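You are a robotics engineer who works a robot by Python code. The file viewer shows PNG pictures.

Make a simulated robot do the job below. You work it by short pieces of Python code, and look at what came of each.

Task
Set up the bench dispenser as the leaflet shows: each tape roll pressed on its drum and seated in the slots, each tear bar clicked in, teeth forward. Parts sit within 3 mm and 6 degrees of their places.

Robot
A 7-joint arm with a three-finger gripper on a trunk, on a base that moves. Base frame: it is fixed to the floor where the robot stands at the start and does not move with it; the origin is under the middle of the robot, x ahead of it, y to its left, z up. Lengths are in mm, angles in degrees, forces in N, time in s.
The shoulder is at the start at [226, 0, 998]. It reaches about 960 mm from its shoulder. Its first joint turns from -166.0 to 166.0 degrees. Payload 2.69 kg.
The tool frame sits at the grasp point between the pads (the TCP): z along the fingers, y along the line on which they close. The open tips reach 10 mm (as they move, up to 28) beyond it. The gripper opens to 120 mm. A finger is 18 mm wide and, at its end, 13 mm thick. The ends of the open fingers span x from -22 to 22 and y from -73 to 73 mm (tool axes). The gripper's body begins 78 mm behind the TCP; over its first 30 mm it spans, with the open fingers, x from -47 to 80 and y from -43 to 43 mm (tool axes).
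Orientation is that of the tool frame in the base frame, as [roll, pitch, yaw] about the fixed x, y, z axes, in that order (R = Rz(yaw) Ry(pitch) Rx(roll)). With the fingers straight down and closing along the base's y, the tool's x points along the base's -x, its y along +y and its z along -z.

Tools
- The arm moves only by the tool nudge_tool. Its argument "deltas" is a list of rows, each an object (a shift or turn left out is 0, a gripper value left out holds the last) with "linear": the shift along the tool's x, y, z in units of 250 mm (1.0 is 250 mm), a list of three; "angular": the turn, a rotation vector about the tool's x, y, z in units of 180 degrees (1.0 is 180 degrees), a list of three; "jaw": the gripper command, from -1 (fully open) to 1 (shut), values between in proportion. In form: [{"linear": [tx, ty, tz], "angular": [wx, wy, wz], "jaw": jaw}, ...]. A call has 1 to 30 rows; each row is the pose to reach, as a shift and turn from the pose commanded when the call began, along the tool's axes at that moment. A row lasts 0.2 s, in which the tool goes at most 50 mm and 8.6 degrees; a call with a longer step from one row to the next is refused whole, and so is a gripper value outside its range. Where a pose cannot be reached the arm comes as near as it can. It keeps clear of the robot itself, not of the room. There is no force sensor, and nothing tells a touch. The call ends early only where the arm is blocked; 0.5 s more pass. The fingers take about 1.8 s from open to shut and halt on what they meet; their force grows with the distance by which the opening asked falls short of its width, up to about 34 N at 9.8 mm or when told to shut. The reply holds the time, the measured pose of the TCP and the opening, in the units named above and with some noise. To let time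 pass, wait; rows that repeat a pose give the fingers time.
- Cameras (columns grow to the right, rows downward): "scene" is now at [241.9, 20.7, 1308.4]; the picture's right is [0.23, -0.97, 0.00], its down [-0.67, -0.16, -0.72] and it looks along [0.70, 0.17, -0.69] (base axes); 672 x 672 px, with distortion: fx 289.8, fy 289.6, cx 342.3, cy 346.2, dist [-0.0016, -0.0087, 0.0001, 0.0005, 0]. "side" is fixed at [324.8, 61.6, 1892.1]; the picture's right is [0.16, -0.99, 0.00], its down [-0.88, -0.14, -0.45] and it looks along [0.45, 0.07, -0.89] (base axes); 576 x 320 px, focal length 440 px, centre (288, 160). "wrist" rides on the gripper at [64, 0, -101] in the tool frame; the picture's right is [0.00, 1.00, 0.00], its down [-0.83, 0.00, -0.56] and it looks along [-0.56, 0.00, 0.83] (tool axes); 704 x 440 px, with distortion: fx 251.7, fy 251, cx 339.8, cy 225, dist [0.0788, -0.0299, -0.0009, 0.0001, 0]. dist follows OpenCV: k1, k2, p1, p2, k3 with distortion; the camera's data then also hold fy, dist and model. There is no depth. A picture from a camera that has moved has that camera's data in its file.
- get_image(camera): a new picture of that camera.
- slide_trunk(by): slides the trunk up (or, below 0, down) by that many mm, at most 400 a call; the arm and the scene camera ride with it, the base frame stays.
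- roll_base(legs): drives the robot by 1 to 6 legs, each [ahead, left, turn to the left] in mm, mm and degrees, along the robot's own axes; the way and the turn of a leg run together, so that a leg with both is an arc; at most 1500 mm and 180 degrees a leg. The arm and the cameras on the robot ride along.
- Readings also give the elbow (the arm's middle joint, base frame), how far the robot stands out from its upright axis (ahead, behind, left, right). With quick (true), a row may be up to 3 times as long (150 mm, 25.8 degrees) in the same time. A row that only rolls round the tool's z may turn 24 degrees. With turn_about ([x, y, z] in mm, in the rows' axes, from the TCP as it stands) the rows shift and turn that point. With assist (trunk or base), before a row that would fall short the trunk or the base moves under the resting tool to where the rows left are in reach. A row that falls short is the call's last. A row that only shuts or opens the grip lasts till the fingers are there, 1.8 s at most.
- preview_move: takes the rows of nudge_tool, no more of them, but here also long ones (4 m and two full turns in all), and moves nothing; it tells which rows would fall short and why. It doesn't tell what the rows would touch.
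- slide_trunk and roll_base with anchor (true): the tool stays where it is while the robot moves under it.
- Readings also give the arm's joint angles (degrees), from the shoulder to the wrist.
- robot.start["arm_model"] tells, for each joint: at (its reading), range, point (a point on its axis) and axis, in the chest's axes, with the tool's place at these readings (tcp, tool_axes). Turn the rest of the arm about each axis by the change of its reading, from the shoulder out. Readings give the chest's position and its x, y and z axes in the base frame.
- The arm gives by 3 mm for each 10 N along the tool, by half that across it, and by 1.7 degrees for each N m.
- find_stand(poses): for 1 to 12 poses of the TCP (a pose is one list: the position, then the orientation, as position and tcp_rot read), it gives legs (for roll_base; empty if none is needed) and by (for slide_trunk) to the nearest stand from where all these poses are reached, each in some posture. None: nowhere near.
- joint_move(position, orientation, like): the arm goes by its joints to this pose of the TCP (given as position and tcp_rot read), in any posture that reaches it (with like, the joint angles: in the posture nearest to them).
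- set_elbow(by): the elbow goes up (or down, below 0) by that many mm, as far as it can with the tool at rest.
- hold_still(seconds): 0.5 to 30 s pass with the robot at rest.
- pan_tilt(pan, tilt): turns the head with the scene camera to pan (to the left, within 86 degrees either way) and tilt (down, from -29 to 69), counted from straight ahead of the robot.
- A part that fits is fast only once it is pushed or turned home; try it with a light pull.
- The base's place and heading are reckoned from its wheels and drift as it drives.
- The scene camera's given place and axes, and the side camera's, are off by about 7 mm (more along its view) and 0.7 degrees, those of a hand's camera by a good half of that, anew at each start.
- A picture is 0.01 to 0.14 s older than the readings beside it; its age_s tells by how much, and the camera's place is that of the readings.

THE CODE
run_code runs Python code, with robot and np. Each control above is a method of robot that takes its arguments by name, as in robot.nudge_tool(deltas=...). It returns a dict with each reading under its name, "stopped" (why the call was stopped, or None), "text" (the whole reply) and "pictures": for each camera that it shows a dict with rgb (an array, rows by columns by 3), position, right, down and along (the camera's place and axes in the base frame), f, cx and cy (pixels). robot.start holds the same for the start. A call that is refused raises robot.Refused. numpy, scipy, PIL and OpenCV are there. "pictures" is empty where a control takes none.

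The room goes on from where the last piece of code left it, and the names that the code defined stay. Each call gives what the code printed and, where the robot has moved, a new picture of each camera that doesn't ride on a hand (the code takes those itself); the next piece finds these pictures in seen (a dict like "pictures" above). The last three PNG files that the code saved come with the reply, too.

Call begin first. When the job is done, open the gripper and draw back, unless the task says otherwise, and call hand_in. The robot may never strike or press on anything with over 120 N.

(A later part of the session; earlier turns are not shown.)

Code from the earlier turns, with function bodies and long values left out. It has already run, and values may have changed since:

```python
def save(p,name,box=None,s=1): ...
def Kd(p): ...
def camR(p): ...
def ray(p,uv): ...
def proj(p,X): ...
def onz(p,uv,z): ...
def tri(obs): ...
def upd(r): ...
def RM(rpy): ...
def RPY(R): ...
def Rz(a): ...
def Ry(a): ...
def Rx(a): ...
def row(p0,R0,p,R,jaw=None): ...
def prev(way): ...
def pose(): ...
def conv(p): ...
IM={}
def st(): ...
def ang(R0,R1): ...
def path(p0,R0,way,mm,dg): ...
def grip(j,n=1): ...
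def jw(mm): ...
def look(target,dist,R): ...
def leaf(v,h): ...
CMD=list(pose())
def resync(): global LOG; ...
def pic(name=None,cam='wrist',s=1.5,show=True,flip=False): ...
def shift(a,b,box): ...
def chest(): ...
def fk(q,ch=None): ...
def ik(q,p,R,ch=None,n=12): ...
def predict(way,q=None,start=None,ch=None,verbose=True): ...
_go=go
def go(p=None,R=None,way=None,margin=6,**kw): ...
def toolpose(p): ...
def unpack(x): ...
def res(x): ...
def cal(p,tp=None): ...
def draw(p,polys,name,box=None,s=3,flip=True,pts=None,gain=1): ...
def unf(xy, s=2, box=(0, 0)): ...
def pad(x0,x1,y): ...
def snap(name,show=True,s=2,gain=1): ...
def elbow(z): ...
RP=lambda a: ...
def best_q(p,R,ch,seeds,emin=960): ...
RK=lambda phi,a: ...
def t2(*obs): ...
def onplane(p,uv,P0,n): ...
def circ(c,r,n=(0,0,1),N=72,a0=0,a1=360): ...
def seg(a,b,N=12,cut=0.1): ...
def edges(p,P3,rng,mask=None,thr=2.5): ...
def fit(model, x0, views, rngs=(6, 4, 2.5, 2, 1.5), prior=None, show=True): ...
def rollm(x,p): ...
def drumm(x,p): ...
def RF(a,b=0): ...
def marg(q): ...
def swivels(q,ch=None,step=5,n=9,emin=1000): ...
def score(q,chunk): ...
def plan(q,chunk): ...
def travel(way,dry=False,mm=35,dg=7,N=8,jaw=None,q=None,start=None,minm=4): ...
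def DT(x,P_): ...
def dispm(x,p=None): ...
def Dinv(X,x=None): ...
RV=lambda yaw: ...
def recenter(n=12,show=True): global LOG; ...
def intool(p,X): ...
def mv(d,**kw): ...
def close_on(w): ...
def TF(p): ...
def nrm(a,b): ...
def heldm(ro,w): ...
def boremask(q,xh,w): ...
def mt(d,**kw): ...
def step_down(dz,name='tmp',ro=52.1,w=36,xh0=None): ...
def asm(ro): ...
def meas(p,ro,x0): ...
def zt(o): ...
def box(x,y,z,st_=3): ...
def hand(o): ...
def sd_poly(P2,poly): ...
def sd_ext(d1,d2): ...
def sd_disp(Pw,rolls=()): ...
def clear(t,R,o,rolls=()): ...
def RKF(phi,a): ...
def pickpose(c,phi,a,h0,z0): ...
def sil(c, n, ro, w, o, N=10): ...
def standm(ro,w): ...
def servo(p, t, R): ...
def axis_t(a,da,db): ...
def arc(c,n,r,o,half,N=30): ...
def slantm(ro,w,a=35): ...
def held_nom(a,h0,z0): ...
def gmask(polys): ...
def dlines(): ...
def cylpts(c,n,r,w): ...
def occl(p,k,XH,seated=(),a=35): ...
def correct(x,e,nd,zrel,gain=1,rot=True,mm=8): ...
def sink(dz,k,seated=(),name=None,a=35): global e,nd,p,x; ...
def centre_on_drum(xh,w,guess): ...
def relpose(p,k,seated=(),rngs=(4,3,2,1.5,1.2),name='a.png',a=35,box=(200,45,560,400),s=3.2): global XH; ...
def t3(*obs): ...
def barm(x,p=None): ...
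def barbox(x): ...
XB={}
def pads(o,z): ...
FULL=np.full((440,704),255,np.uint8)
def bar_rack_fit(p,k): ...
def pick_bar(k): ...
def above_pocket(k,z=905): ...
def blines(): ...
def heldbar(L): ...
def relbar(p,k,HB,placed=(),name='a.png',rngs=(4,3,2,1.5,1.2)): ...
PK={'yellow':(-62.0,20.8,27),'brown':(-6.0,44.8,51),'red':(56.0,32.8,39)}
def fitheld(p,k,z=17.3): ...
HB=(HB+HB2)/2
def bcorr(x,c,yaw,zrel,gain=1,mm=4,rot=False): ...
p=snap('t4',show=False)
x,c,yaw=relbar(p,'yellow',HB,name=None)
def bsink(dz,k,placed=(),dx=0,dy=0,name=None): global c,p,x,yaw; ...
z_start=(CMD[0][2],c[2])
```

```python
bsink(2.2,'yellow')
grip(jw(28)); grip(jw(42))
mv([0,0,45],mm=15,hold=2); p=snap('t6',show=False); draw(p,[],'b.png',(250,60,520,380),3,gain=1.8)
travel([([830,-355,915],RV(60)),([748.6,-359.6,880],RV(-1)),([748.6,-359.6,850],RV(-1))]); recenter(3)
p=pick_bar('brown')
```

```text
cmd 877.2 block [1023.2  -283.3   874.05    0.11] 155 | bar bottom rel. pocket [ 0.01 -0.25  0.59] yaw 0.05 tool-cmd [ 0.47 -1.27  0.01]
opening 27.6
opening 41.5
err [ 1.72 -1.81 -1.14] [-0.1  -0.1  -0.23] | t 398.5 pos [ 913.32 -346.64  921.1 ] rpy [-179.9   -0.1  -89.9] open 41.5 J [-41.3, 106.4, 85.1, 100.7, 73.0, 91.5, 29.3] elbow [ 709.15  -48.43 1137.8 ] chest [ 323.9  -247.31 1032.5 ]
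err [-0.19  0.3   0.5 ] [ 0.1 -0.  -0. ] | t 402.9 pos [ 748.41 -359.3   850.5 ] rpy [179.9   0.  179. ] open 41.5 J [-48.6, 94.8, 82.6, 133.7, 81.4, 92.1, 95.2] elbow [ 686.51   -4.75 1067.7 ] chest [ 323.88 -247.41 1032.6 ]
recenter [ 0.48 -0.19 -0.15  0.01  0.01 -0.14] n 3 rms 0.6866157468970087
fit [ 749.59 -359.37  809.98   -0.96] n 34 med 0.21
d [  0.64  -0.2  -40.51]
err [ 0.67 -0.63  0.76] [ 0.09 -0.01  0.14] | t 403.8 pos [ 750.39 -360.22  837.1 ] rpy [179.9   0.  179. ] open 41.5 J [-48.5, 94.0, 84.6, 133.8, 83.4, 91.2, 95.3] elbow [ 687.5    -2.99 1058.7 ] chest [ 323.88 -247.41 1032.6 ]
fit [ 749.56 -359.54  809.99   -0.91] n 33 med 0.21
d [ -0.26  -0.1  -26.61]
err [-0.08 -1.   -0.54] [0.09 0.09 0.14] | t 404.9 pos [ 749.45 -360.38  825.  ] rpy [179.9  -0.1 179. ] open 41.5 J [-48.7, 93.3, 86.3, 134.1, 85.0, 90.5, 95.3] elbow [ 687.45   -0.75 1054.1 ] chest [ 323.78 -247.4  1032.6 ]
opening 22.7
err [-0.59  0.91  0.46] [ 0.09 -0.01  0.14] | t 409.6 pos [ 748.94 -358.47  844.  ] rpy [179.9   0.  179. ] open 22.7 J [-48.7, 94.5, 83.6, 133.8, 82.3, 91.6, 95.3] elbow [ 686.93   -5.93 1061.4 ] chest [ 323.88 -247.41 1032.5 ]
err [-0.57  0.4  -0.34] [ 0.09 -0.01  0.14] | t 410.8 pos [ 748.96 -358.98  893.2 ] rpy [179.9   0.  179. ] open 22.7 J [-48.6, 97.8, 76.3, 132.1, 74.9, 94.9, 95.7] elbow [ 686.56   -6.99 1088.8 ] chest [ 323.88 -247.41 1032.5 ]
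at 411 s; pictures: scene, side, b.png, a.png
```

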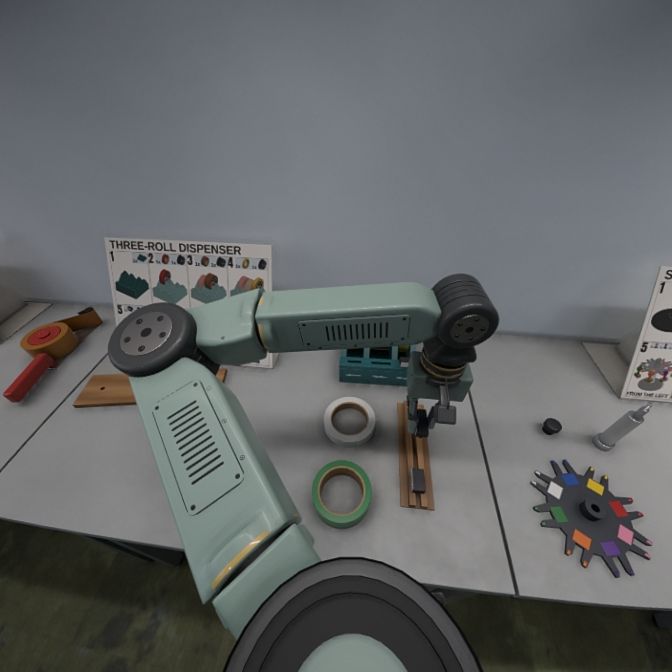

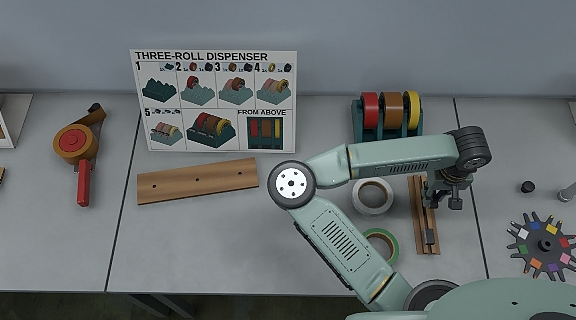

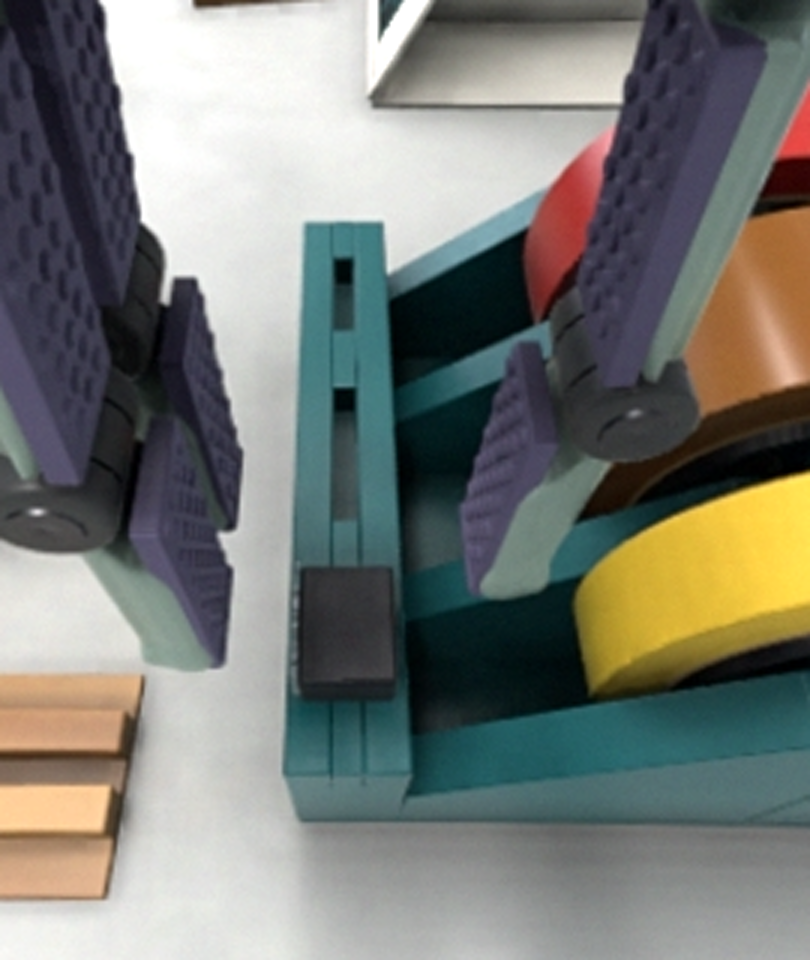

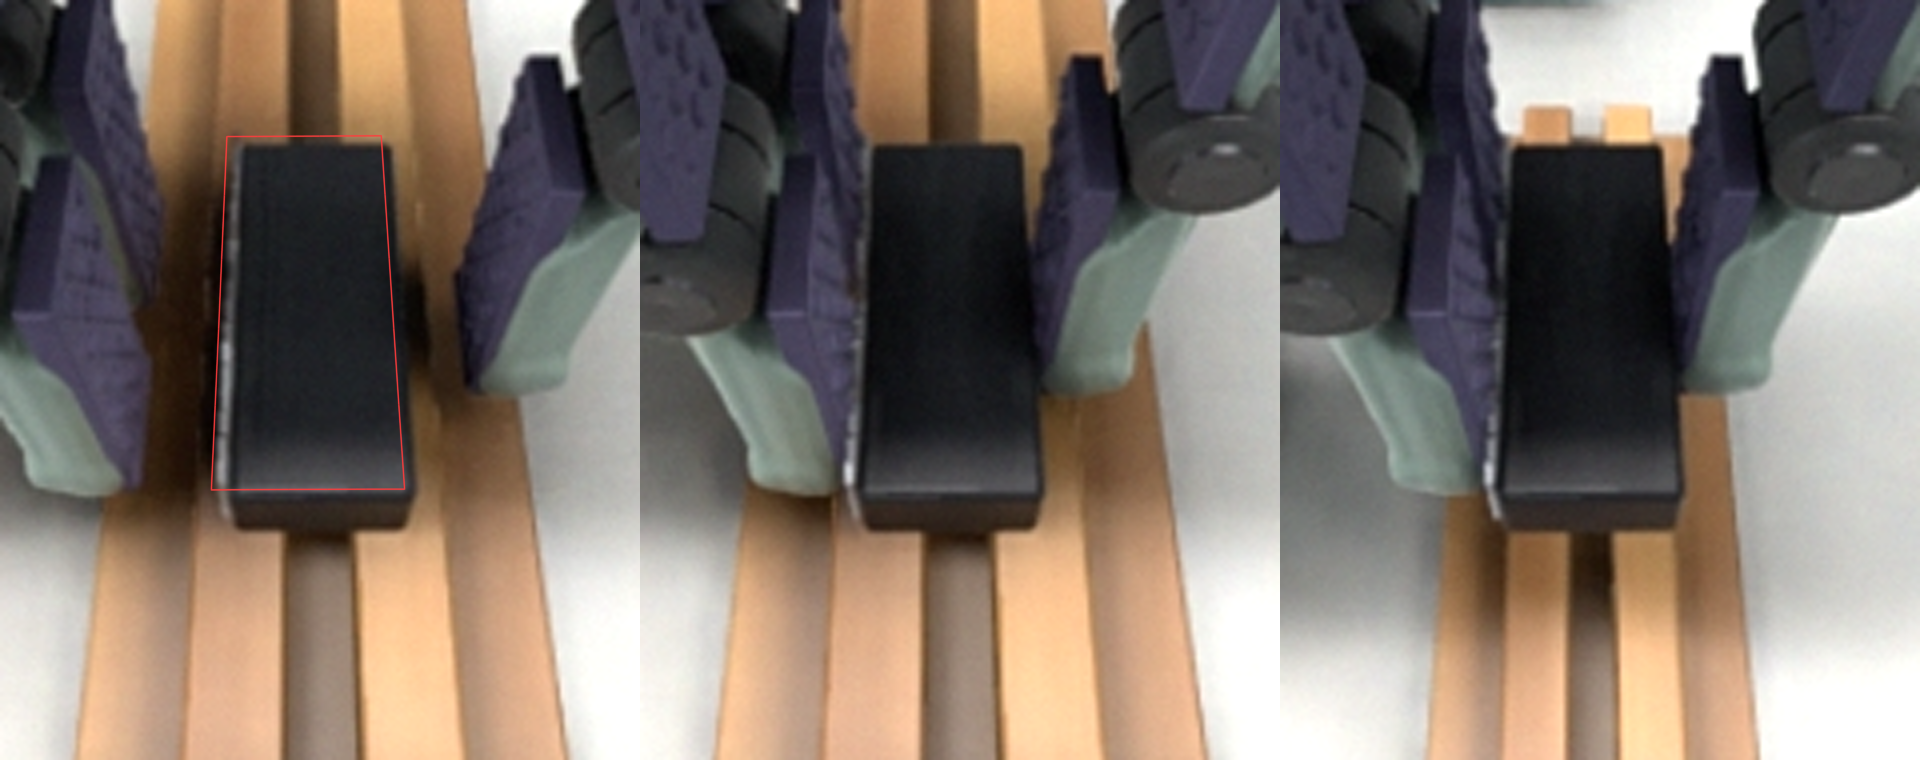

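```python
def fitheld(p,k,z=16.3,zs=0.8):
    q=TF(p); q['mask']=FULL
    def m(x,p=None): return heldbar(x[5])(x)
    return fit(m,[0,-0.3,z,0,21.3,PK[k][2]+0.1],[q],rngs=(3,2,1.5,1.2),prior=[2,2,zs,0.3,0.15,0.15])
H1=fitheld(IM['s5'],'brown'); H0=fitheld(IM['s4'],'brown')
above_pocket('brown'); p=snap('u1',show=False); H2=fitheld(p,'brown'); HB=(H1+H2)/2
PL=('yellow',)
x,c,yaw=relbar(p,'brown',HB,PL,name=None)
bcorr(x,c,yaw,20,rot=abs(yaw)>0.25); p=snap('u2',show=False); x,c,yaw=relbar(p,'brown',HB,PL,name=None)
bcorr(x,c,yaw,15,gain=0.7); p=snap('u3',show=False); x,c,yaw=relbar(p,'brown',HB,PL)
```

```text
fit [ 0.76 -0.23 15.65 -0.03 21.32 51.1 ] n 58 med 0.12
fit [ 0.68 -0.25 15.8  -0.02 21.31 51.11] n 57 med 0.1
err [-1.61 -0.32 -0.3 ] [-0.1  -0.   -0.03] | t 415.1 pos [ 910.83 -290.76  904.7 ] rpy [180.   -0.1 -89.7] open 22.7 J [-48.5, 104.0, 85.7, 103.5, 75.4, 90.8, 33.8] elbow [ 681.04  -11.78 1127.1 ] chest [ 323.2  -248.52 1036.1 ]
fit [ 1.18 -0.29 14.94  0.02 21.42 51.1 ] n 57 med 0.16
block [1022.74 -283.43  874.04    0.17] 53 | bar bottom rel. pocket [-0.18 -2.4  30.22] yaw 0.21 tool-cmd [-0.98 -0.73 -0.14]
block [1023.63 -283.23  873.37    0.17] 62 | bar bottom rel. pocket [ 0.72  0.42 19.95] yaw 0.14 tool-cmd [ 0.59 -0.11 -0.87]
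block [1022.48 -281.27  872.87    0.17] 65 | bar bottom rel. pocket [ 0.19 -0.42 16.31] yaw 0.15 tool-cmd [-0.56  1.35 -0.06]
at 417 s; pictures: scene, side, a.png
```

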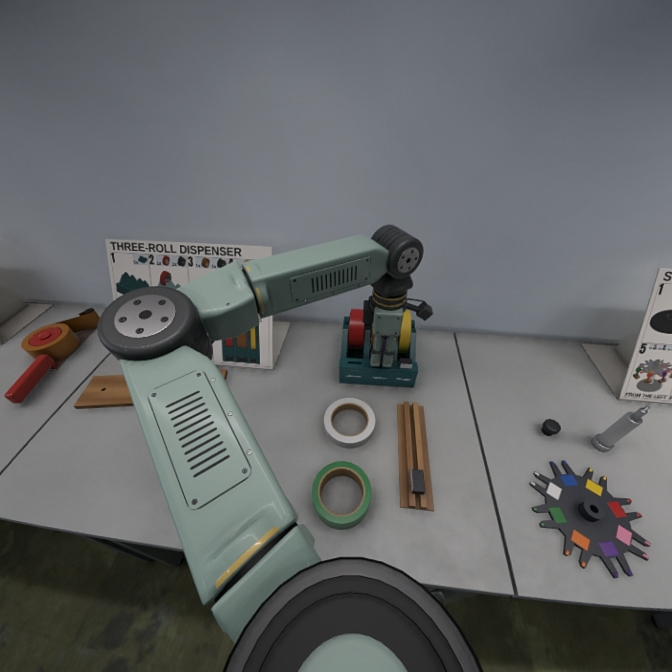

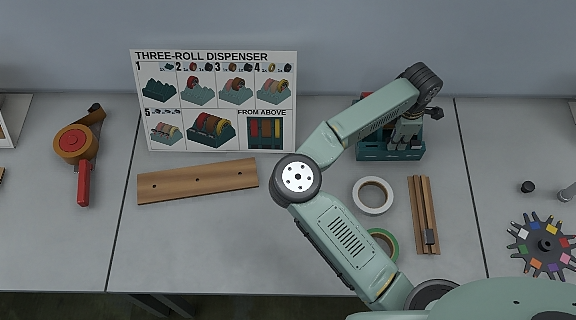

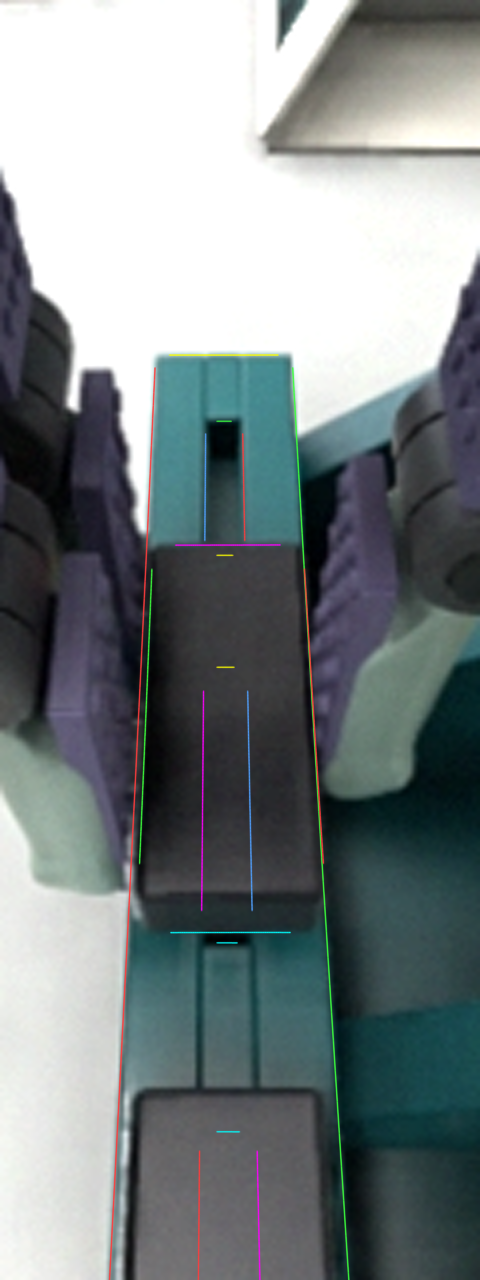

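```python
HB=(H0+H1)/2
x,c,yaw=relbar(p,'brown',HB,PL,name=None)
bcorr(x,c,yaw,13.5,gain=0.5); p=snap('u4',show=False); x,c,yaw=relbar(p,'brown',HB,PL,name=None)
def insert(k,PL):
    z_start=(CMD[0][2],c[2]); 
    for i in range(5):
        g=0.4 if i<2 else 0.2
        bsink(2,k,PL,dx=-c[0]*g,dy=-c[1]*g,name='a.png')
        lag=(z_start[0]-CMD[0][2])-(z_start[1]-c[2])
        if lag>2.2: print('lag',lag); return False
    return True
print(insert('brown',PL))
```

```text
block [1022.48 -281.27  872.87    0.17] 65 | bar bottom rel. pocket [ 0.18 -0.17 15.88] yaw 0.17 tool-cmd [-0.56  1.35 -0.06]
block [1023.7  -282.08  872.9     0.16] 62 | bar bottom rel. pocket [ 0.23 -0.63 13.43] yaw 0.20 tool-cmd [ 0.8  -0.07 -0.1 ]
cmd 885.5 block [1023.7  -281.89  872.93    0.22] 66 | bar bottom rel. pocket [ 0.16 -0.31 11.11] yaw 0.18 tool-cmd [ 0.8   0.07 -0.38]
cmd 883.5 block [1023.34 -281.9   873.08    0.17] 66 | bar bottom rel. pocket [ 0.18 -0.33 11.13] yaw 0.19 tool-cmd [ 0.55 -0.02  1.79]
cmd 881.5 block [1023.16 -282.71  874.01    0.21] 66 | bar bottom rel. pocket [ 0.16  0.19 10.58] yaw 0.20 tool-cmd [ 0.31 -0.51  4.16]
lag 3.150630390302126
False
at 421 s; pictures: scene, side, a.png
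```

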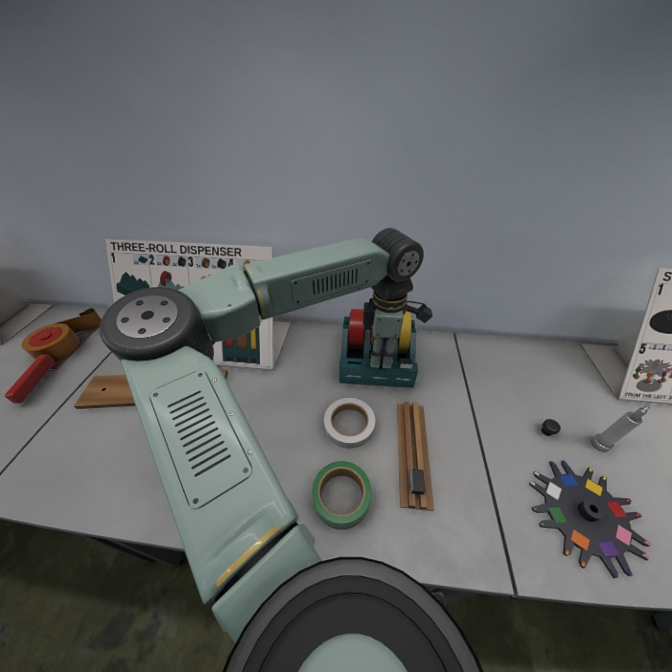

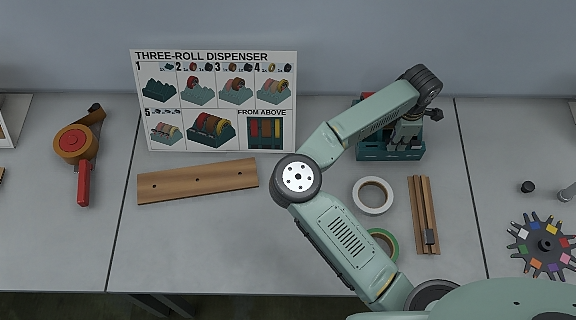

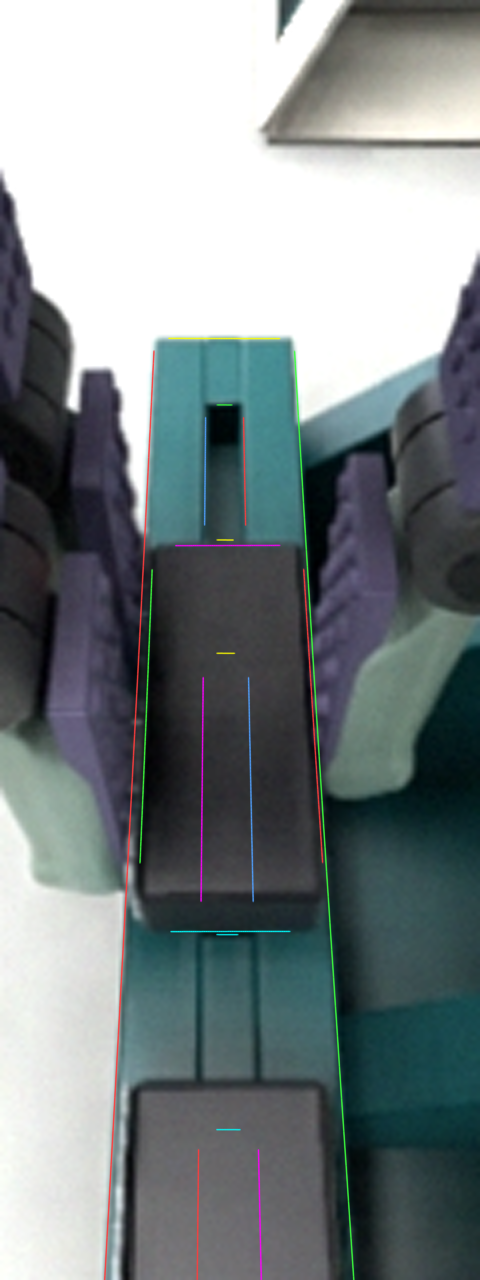

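```python
zc=CMD[0][2]+3.9   # commanded z at first contact
_go(CMD[0]+[0,0,14],CMD[1],mm=4,hold=2,log=False,quiet=True); p=snap('u5',show=False)
def edge_x(q,z,x0,ys,rng=3):
    P_=np.array([[x0,y,z] for y in ys]); e,nn,ok=edges(q,P_,rng,mask=FULL); e=e[ok]
    X=np.array([onplane(q,uv,[0,0,z],np.array([0,0,1.])) for uv in e]); return np.median(X[:,0])
def edge_y(q,z,y0,xs,rng=2):
    P_=np.array([[x_,y0,z] for x_ in xs]); e,nn,ok=edges(q,P_,rng,mask=FULL); e=e[ok]
    X=np.array([onplane(q,uv,[0,0,z],np.array([0,0,1.])) for uv in e]); return np.median(X[:,1])
def direct(p,zb,rel,L,l,xb):
    q=TF(p)
    b=np.mean([edge_x(q,zb,xb+L/2,np.linspace(s*5.5,s*8.5,6),2) for s in(1,-1)])
    e=edge_x(q,zb+rel,xb+l/2,np.linspace(-2,2,6),2.5)
    far=edge_x(q,zb-13.7,xb-L/2,np.linspace(-7,7,8),2)
    sides=[edge_y(q,zb+rel,s*3.7,np.linspace(xb+l/2+2,xb+l/2+12,8)) for s in(1,-1)]
    return np.array([b,far,e,b-e,(b+far)/2+l/2-e,*sides,np.mean(sides)])
print('bar near, bar far, pocket end, overhang, centre offset(+ = bar too far right), seam+, seam-, seam mid')
for n in('t1','t2','t3'): print(n,direct(IM[n],31.3,IM[n]['cmd'][0][2]-877.4,27,20.8,-0.33))
for n in('u1','u2','u3','u5'): print(n,IM[n]['cmd'][0],direct(IM[n],29.7,IM[n]['cmd'][0][2]-zc+10,51,44.8,0.7))
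draw(p,[],'a.png',(330,230,410,330),10,gain=2.5);
```

```text
bar near, bar far, pocket end, overhang, centre offset(+ = bar too far right), seam+, seam-, seam mid
t1 [ 13.18 -13.96   9.16   4.02   0.85   3.98  -3.4    0.29]
t2 [ 13.2  -14.01  10.49   2.71  -0.5    3.94  -3.89   0.03]
t3 [ 13.29 -13.73   9.5    3.79   0.68   3.87  -3.28   0.3 ]
Traceback (most recent call last):
  File "code92", line 19, in <module>
    for n in('u1','u2','u3','u5'): print(n,IM[n]['cmd'][0],direct(IM[n],29.7,IM[n]['cmd'][0][2]-zc+10,51,44.8,0.7))
                                                           ~~~~~~^^^^^^^^^^^^^^^^^^^^^^^^^^^^^^^^^^^^^^^^^^^^^^^^^
  File "code92", line 13, in direct
    e=edge_x(q,zb+rel,xb+l/2,np.linspace(-2,2,6),2.5)
  File "code92", line 6, in edge_x
    X=np.array([onplane(q,uv,[0,0,z],np.array([0,0,1.])) for uv in e]); return np.median(X[:,0])
                                                                                         ~^^^^^
IndexError: too many indices for array: array is 1-dimensional, but 2 were indexed
at 422 s; pictures: scene, side
```

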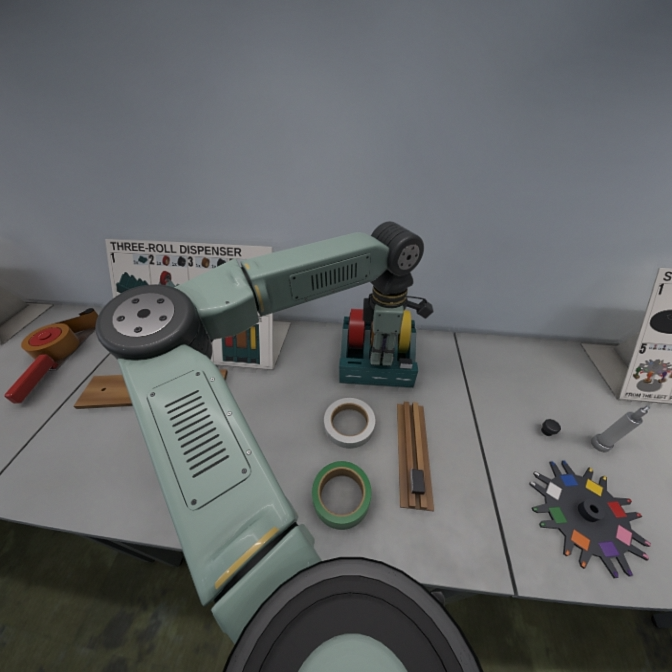

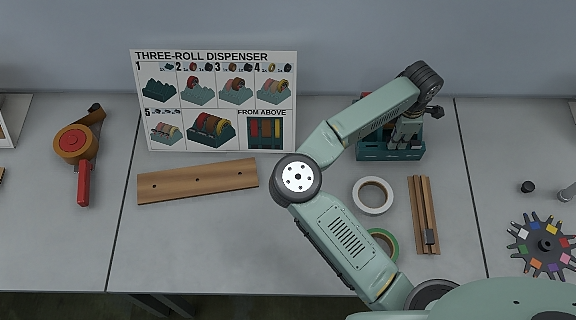

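```python
for n in('u2','u3','u5'):
    try: print(n,IM[n]['cmd'][0],direct(IM[n],29.7,IM[n]['cmd'][0][2]-zc+10,51,44.8,0.7))
    except Exception as ex: print(n,ex)
x,c,yaw=relbar(p,'brown',HB,PL,name=None)
a=draw(p,[],None,(330,235,410,345),9,gain=2.5);b=draw(IM['t2'],[],None,(330,215,410,325),9,gain=2.5)
save(np.hstack([a,b]),'a.png')
```

```text
u2 [ 912.6  -288.04  894.78] [ 26.13 -24.87  23.79   2.34  -0.76   3.73  -3.68   0.02]
u3 [ 912.1  -288.33  889.83] [ 26.05 -24.83  23.61   2.43  -0.6    4.26  -4.04   0.11]
u5 [ 911.82 -287.8   895.45] [ 26.1  -24.87  23.85   2.24  -0.84   3.87  -3.87   0.  ]
block [1024.16 -282.92  874.36    0.18] 63 | bar bottom rel. pocket [-0.09  0.55 20.71] yaw 0.14 tool-cmd [ 1.16 -0.2   0.64]
at 422 s; pictures: a.png
```

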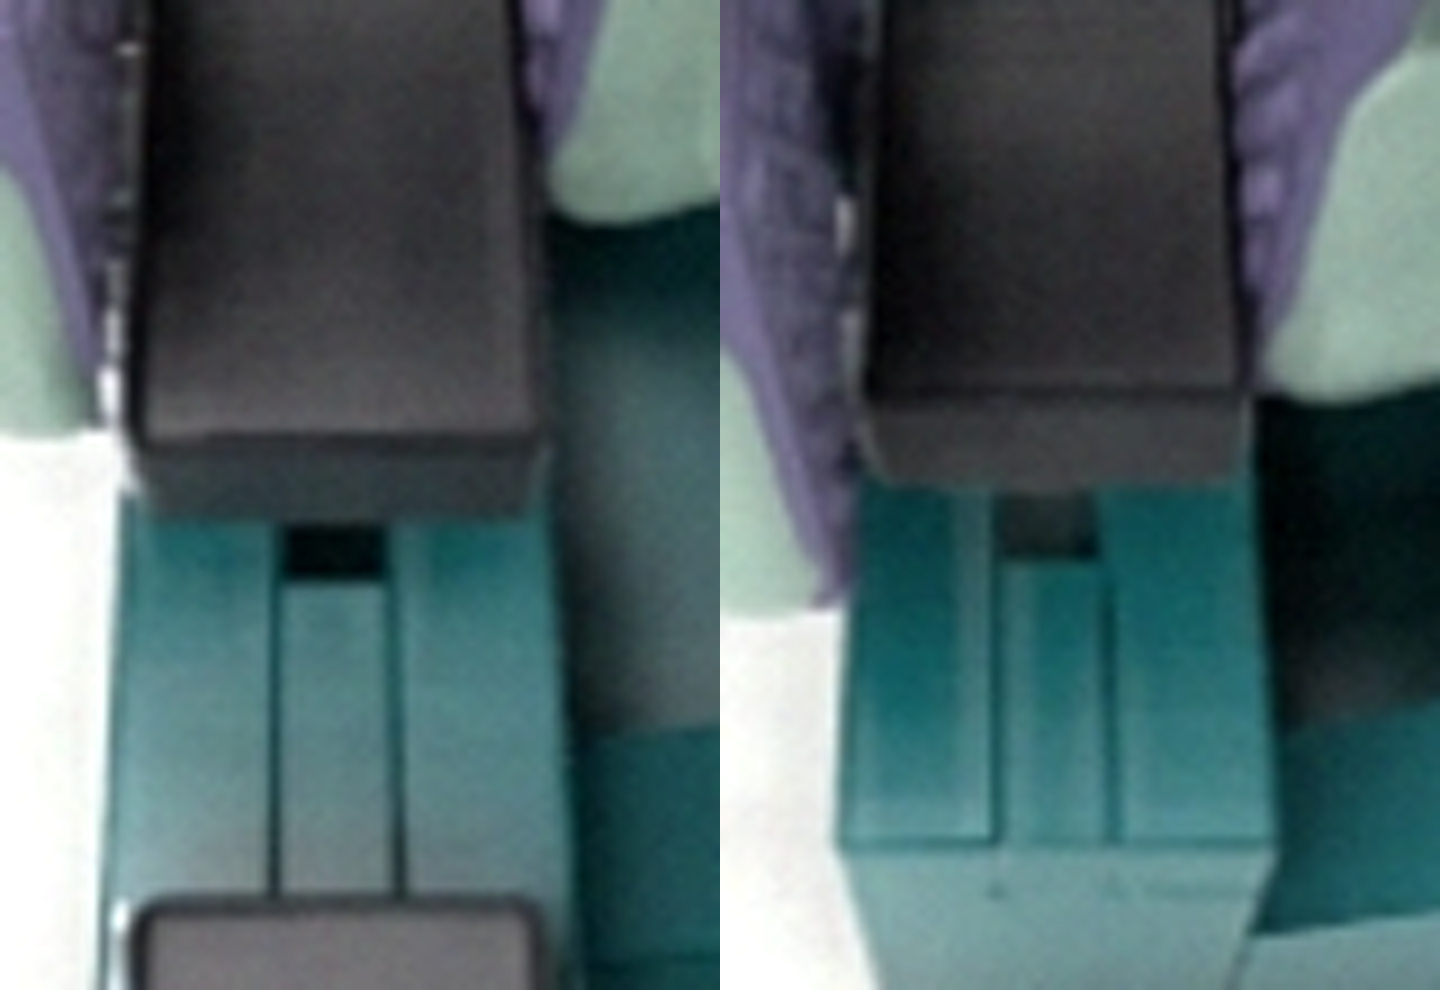

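```python
def dmeas(zb,zc,L,l,xb):
    global p
    p=snap('u6',show=False); d=direct(p,zb,CMD[0][2]-zc+10,L,l,xb); print('cmd',CMD[0],'direct',d); return d
_go(CMD[0]+[0,-0.8,-5.5],CMD[1],mm=3,hold=2,log=False,quiet=True); d=dmeas(29.7,zc,51,44.8,0.7)
_go(CMD[0]+[-d[7]*0.5,d[4]*0.7,-2],CMD[1],mm=3,hold=2,log=False,quiet=True); d=dmeas(29.7,zc,51,44.8,0.7)
x,c,yaw=relbar(p,'brown',HB,PL,name=None)
def insert(k,PL,n=4):
    z_start=(CMD[0][2],p['tool'][0][2])
    for i in range(n):
        bsink(2,k,PL,name='a.png')
        lag=(z_start[0]-CMD[0][2])-(z_start[1]-p['tool'][0][2])
        if lag>2.2: print('lag',lag); return False
    return True
print(insert('brown',PL))
```

```text
cmd [ 911.82 -288.6   889.95] direct [ 26.04 -24.95  23.97   2.07  -1.02   3.12  -4.3   -0.59]
cmd [ 912.12 -289.32  887.95] direct [ 26.06 -24.92  23.24   2.83  -0.26   3.13  -4.25  -0.56]
block [1023.46 -281.62  872.71    0.16] 66 | bar bottom rel. pocket [ 0.15 -1.59 14.47] yaw 0.18 tool-cmd [0.34 0.55 0.26]
cmd 886.0 block [1022.88 -282.35  872.98    0.14] 66 | bar bottom rel. pocket [ 0.11 -0.88 11.67] yaw 0.19 tool-cmd [-0.23  0.55 -0.28]
cmd 884.0 block [1023.16 -281.77  872.25    0.12] 69 | bar bottom rel. pocket [ 0.16 -1.97 10.13] yaw 0.20 tool-cmd [ 0.09  0.05 -0.54]
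cmd 882.0 block [1023.47 -282.46  872.87    0.17] 70 | bar bottom rel. pocket [ 0.13 -1.56  7.63] yaw 0.18 tool-cmd [ 0.4  -0.28 -0.43]
cmd 880.0 block [1023.46 -281.44  873.08    0.13] 75 | bar bottom rel. pocket [ 0.11 -1.86  5.64] yaw 0.18 tool-cmd [ 0.34  0.49 -0.21]
True
at 426 s; pictures: scene, side, a.png
```

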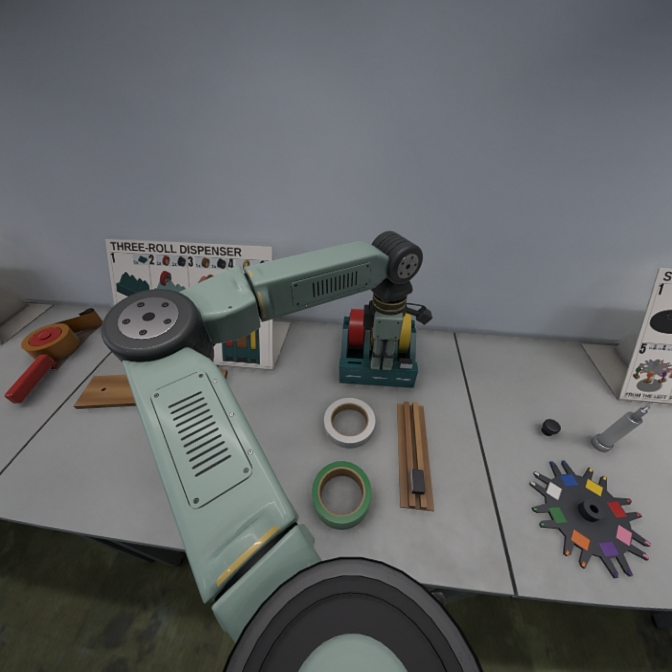

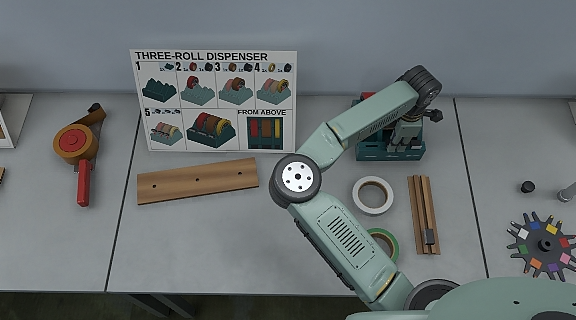

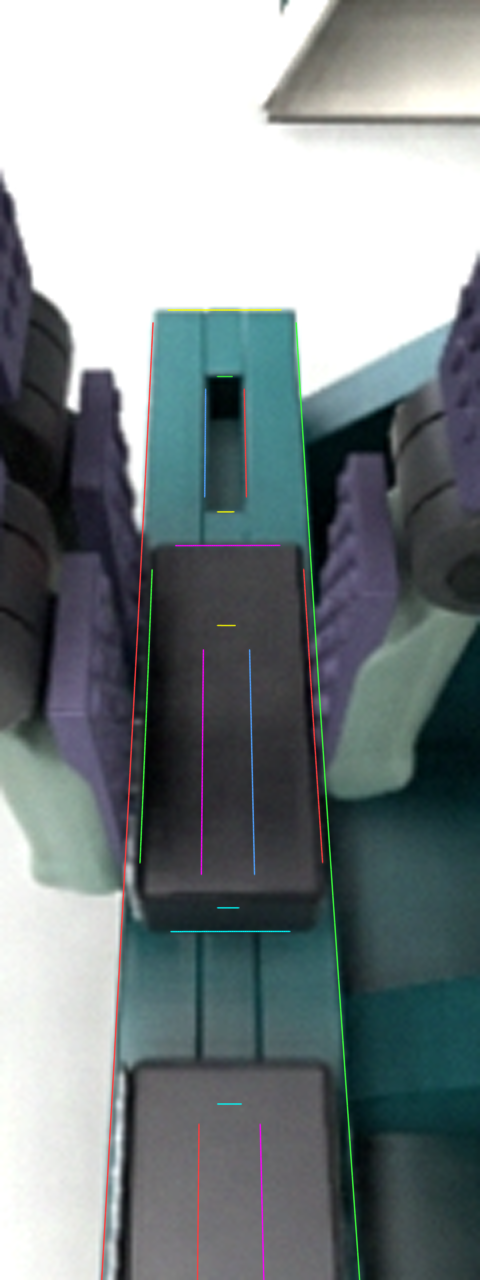

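```python
def push_home(k,PL):
    zs=[]
    for i in range(9):
        bsink(2,k,PL,name='a.png'); zs.append(p['tool'][0][2])
        if (p['tool'][0]-CMD[0])[2]>7.3: break
    zn=np.mean(zs[-3:]); print('stop at',zn); fitheld(p,k)
    bsink(CMD[0][2]-zn,k,PL); bsink(-1,k,PL); bsink(-1,k,PL); fitheld(p,k)
    return zn
zn=push_home('brown',PL)
```

```text
cmd 878.0 block [1023.57 -282.27  873.      0.11] 76 | bar bottom rel. pocket [ 0.18 -1.51  3.91] yaw 0.17 tool-cmd [ 0.53  0.04 -0.02]
cmd 876.0 block [1023.29 -282.05  873.34    0.19] 76 | bar bottom rel. pocket [ 0.21 -1.54  1.8 ] yaw 0.19 tool-cmd [0.27 0.1  0.21]
cmd 874.0 block [1023.42 -282.49  873.14    0.15] 76 | bar bottom rel. pocket [-0.05 -0.93  1.31] yaw 0.17 tool-cmd [0.23 0.31 1.52]
cmd 872.0 block [1023.49 -282.43  873.13    0.15] 76 | bar bottom rel. pocket [-0.05 -0.96  1.32] yaw 0.17 tool-cmd [0.28 0.33 3.52]
cmd 870.0 block [1023.47 -282.59  873.25    0.15] 75 | bar bottom rel. pocket [-0.06 -0.85  1.19] yaw 0.18 tool-cmd [0.24 0.28 5.52]
cmd 868.0 block [1023.4  -282.5   873.2     0.15] 75 | bar bottom rel. pocket [-0.05 -0.88  1.24] yaw 0.18 tool-cmd [0.17 0.34 7.52]
stop at 875.4718836475091
fit [ 0.96 -0.27 14.96 -0.01 21.32 51.1 ] n 57 med 0.1
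cmd 875.5 block [1023.41 -282.46  873.14    0.21] 75 | bar bottom rel. pocket [-0.05 -0.88  1.26] yaw 0.18 tool-cmd [ 0.2   0.25 -0.04]
cmd 876.5 block [1023.43 -282.5   873.17    0.21] 75 | bar bottom rel. pocket [-0.05 -0.89  1.24] yaw 0.19 tool-cmd [ 0.22  0.2  -1.03]
cmd 877.5 block [1023.42 -282.49  873.15    0.22] 75 | bar bottom rel. pocket [-0.05 -0.88  1.26] yaw 0.18 tool-cmd [ 0.22  0.2  -2.03]
fit [ 0.95 -0.29 15.01 -0.   21.32 51.1 ] n 57 med 0.07
at 433 s; pictures: scene, side, a.png
```

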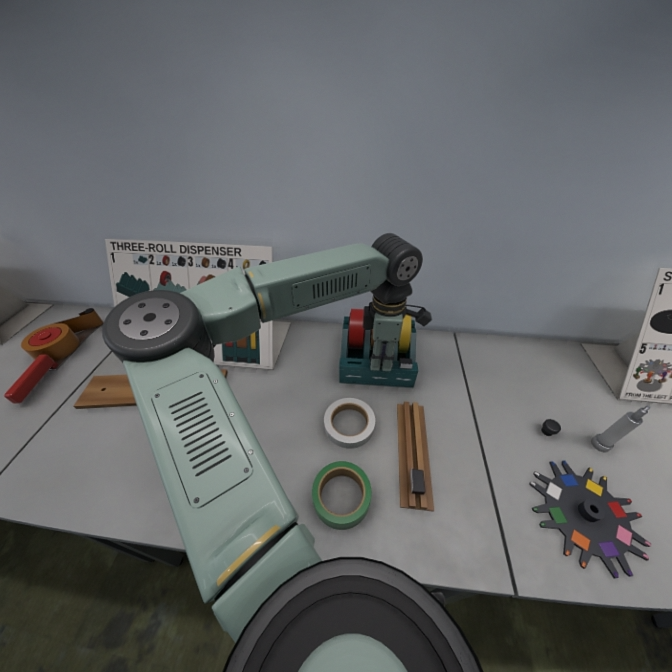

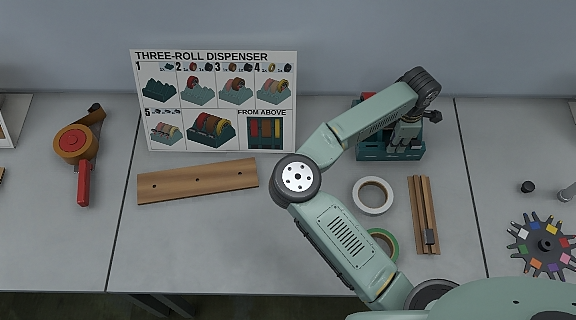

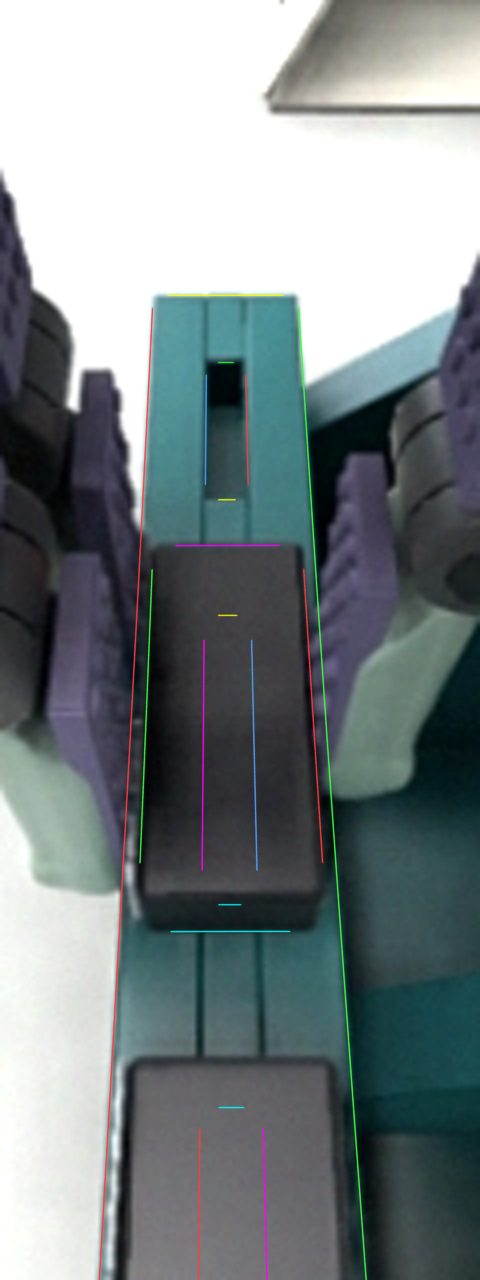

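```python
bsink(2.2,'brown',PL)
grip(jw(28)); grip(jw(42))
mv([0,0,45],mm=15,hold=2); p=snap('u7',show=False); draw(p,[],'b.png',(250,60,520,420),3,gain=1.8)
r=upd(robot.roll_base(legs=[[-60,0,0]])); st(); resync()
W=[([770,-340,915],RV(60)),([670,-358.7,880],RV(-1)),([670,-358.7,852],RV(-1))]
travel(W,dry=True); r=prev(W)
if 'every row' in r['text']:
    travel(W); recenter(3); p=snap('v0',show=False); x=bar_rack_fit(p,'red')
    draw(p,barbox(np.r_[x,XB['red'][4:]]),'a.png',(260,130,480,380),4,gain=1.8)
```

```text
cmd 875.3 block [1023.47 -282.57  873.27    0.18] 75 | bar bottom rel. pocket [-0.06 -0.82  1.17] yaw 0.17 tool-cmd [0.24 0.27 0.19]
opening 27.7
opening 41.6
err [-0.5   0.36  0.43] [-0.1   0.1  -0.03] | t 436.3 pos [ 911.62 -288.97  920.7 ] rpy [179.9  -0.1 -89.7] open 41.6 J [-48.6, 105.2, 84.4, 102.7, 73.9, 92.0, 34.4] elbow [ 679.18  -17.77 1135.7 ] chest [ 323.88 -248.73 1037.1 ]
t 437.5 pos [ 851.65 -289.19  919.5 ] rpy [179.9   0.  -89.7] open 41.6 J [-48.6, 105.2, 84.4, 102.7, 73.9, 92.0, 34.4] elbow [ 620.83  -12.88 1131.4 ] chest [ 263.53 -247.47 1036.3 ]
   None [-49. 101.  79. 124.  75.  93.  64.] 19 1113
   None [-49.  95.  82. 137.  81.  92.  93.] 10 1070
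every row is in reach
err [ 0.3  -0.89  1.8 ] [-0.  -0.2  0.3] | t 442.7 pos [ 670.3  -359.59  853.8 ] rpy [180.    0.2 179.3] open 41.6 J [-49.2, 94.9, 82.2, 136.9, 81.1, 91.7, 92.4] elbow [ 622.8     1.49 1071.3 ] chest [ 263.33 -247.44 1036.2 ]
recenter [ 0.3  -0.89  1.8  -0.   -0.2   0.3 ] n 1 rms 1.3464788245345269e-16
fit [ 669.36 -358.16  809.99   -1.37] n 33 med 0.15
at 443 s; pictures: scene, side, b.png, a.png
```

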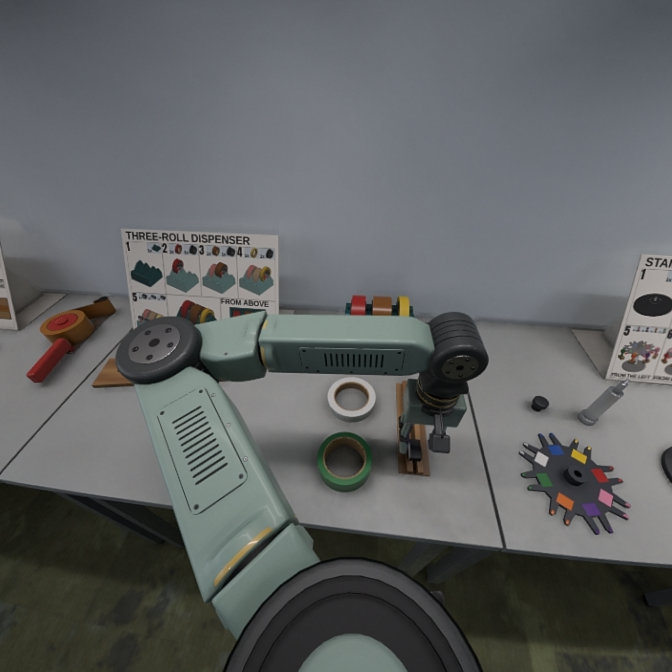

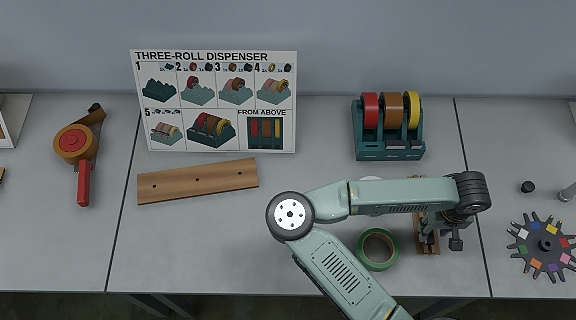

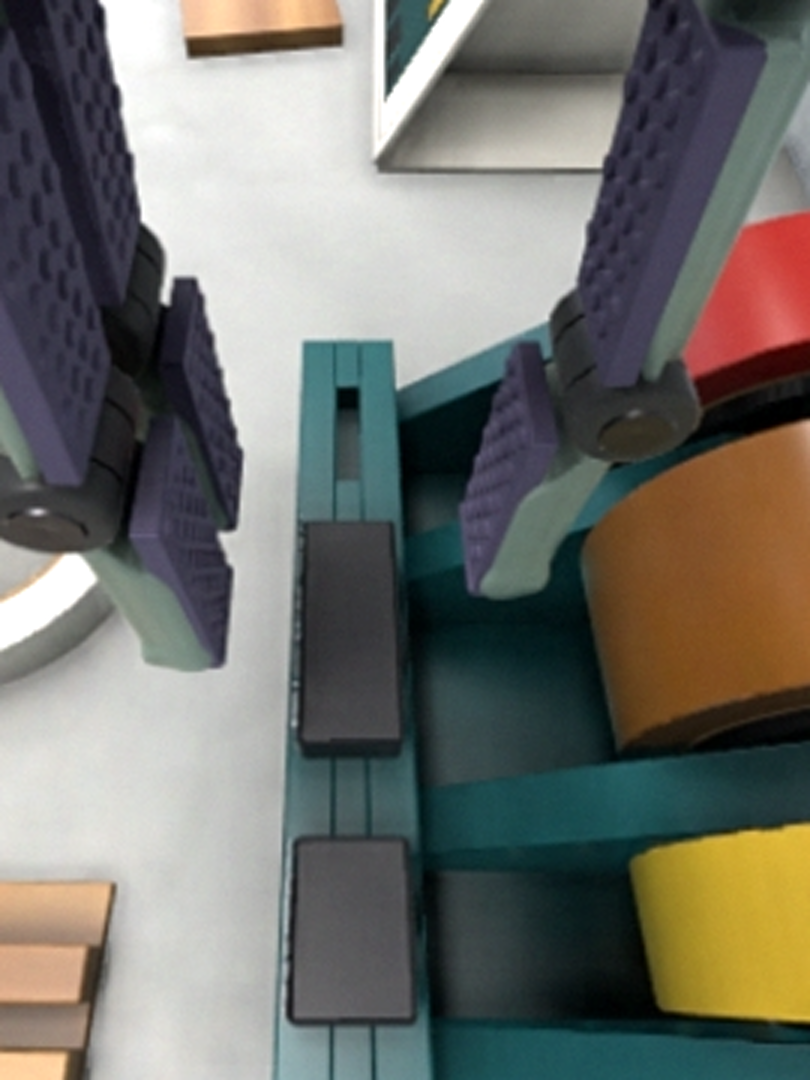

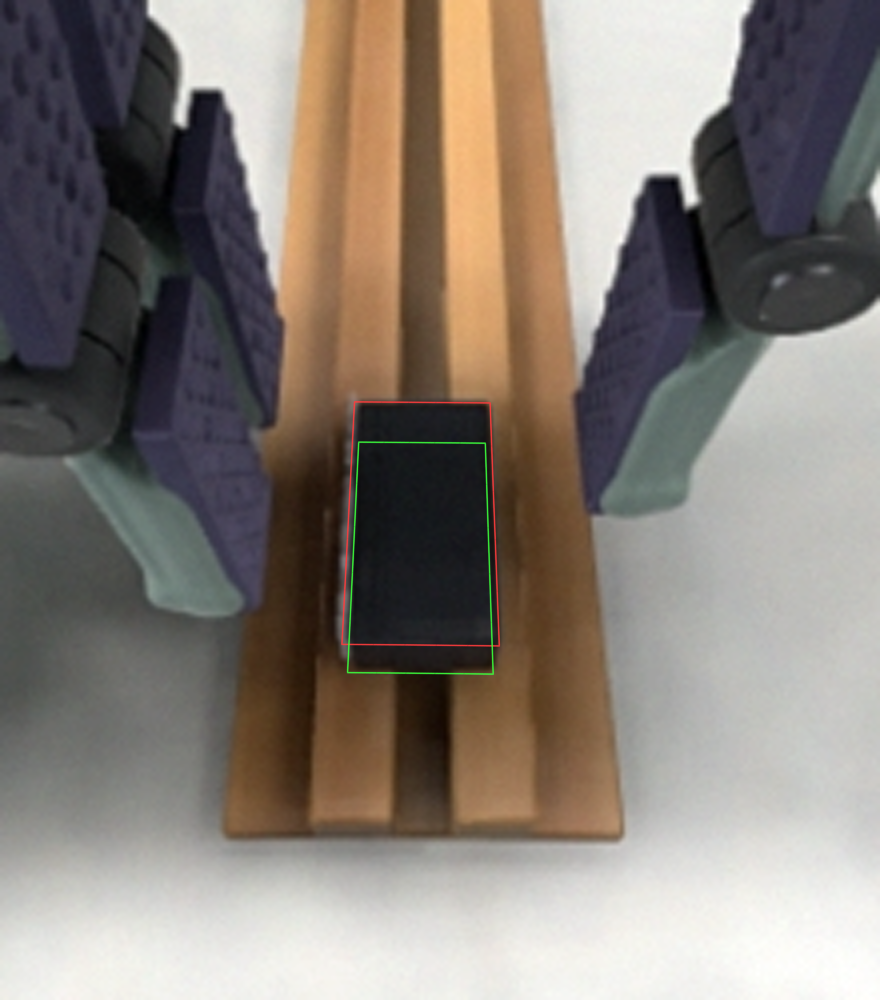

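```python
go(CMD[0],RV(-1.1),quiet=True,hold=1)
p=pick_bar('red')
H0=fitheld(IM['s4'],'red');H1=fitheld(IM['s5'],'red');HB=(H0+H1)/2
import shutil; shutil.copy('a.png','b.png')
above_pocket('red',903); recenter(4); p=snap('w1',show=False)
PL=('yellow','brown')
x,c,yaw=relbar(p,'red',HB,PL,name=None)
bcorr(x,c,yaw,21,rot=abs(yaw)>0.3); p=snap('w2',show=False); x,c,yaw=relbar(p,'red',HB,PL)
zb=HB[2]+14; rel=p['tool'][0][2]-zb-845.6; print(rel)
print(direct(p,zb,rel,39,32.8,HB[0]))
```

```text
fit [ 669.06 -358.24  810.     -1.36] n 32 med 0.15
d [ -1.55   0.74 -43.41]
err [-0.46  0.9  -1.69] [-0.09  0.3  -0.1 ] | t 444.3 pos [ 668.3  -357.55  835.7 ] rpy [-179.9   -0.3  178.8] open 41.6 J [-49.5, 93.8, 84.8, 137.3, 83.4, 90.7, 93.0] elbow [ 620.8     2.92 1063.1 ] chest [ 263.33 -247.44 1036.2 ]
fit [ 668.52 -358.48  810.     -0.69] n 31 med 0.14
d [  0.03  -0.5  -26.03]
err [-0.46  0.46 -1.66] [-0.09  0.3  -0.1 ] | t 445.4 pos [ 668.32 -358.06  825.5 ] rpy [-179.9   -0.3  178.8] open 41.6 J [-49.5, 93.1, 86.5, 137.5, 85.0, 90.0, 93.0] elbow [ 622.52    3.56 1055.6 ] chest [ 263.33 -247.44 1036.2 ]
opening 22.8
err [-0.82  0.72 -0.06] [-0.19  0.3  -0.1 ] | t 449.5 pos [ 667.95 -357.8   845.1 ] rpy [-179.8   -0.3  178.8] open 22.8 J [-49.6, 94.3, 83.5, 137.2, 82.0, 91.1, 93.1] elbow [ 625.82    4.56 1068.8 ] chest [ 263.33 -247.44 1036.2 ]
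err [ 0.36  0.53 -1.26] [-0.09  0.3  -0.1 ] | t 450.8 pos [ 669.14 -357.98  893.9 ] rpy [-179.9   -0.3  178.8] open 22.8 J [-49.4, 97.6, 75.9, 135.3, 74.2, 94.4, 93.5] elbow [ 621.69   -1.67 1091.6 ] chest [ 263.43 -247.46 1036.2 ]
fit [-0.88 -0.32 16.54 -0.04 21.29 39.09] n 58 med 0.13
fit [-0.87 -0.27 16.53 -0.05 21.3  39.08] n 57 med 0.09
err [-1.18  0.13 -3.5 ] [ 0.1   0.3  -0.23] | t 455.1 pos [ 910.9  -228.31  899.5 ] rpy [179.7   0.1 -89.9] open 22.8 J [-48.0, 101.8, 87.3, 89.8, 78.0, 92.9, 47.3] elbow [ 626.26  -11.81 1112.6 ] chest [ 263.33 -247.44 1036.2 ]
recenter [-0.58  0.14 -3.09 -0.08  0.32 -0.12] n 4 rms 0.5037748352219878
block [1022.98 -282.2   874.11    0.32] 13 | bar bottom rel. pocket [ 0.39 -1.22 24.66] yaw -0.15 tool-cmd [ 0.53 -0.66  0.68]
block [1023.36 -283.05  874.15    0.29] 13 | bar bottom rel. pocket [ 0.4  -0.5  20.74] yaw -0.22 tool-cmd [ 1.36 -1.97  0.46]
20.585221935317918
[ 18.49 -20.45  15.11   3.39   0.32   3.22  -4.28  -0.53]
at 456 s; pictures: scene, side, b.png, a.png
```

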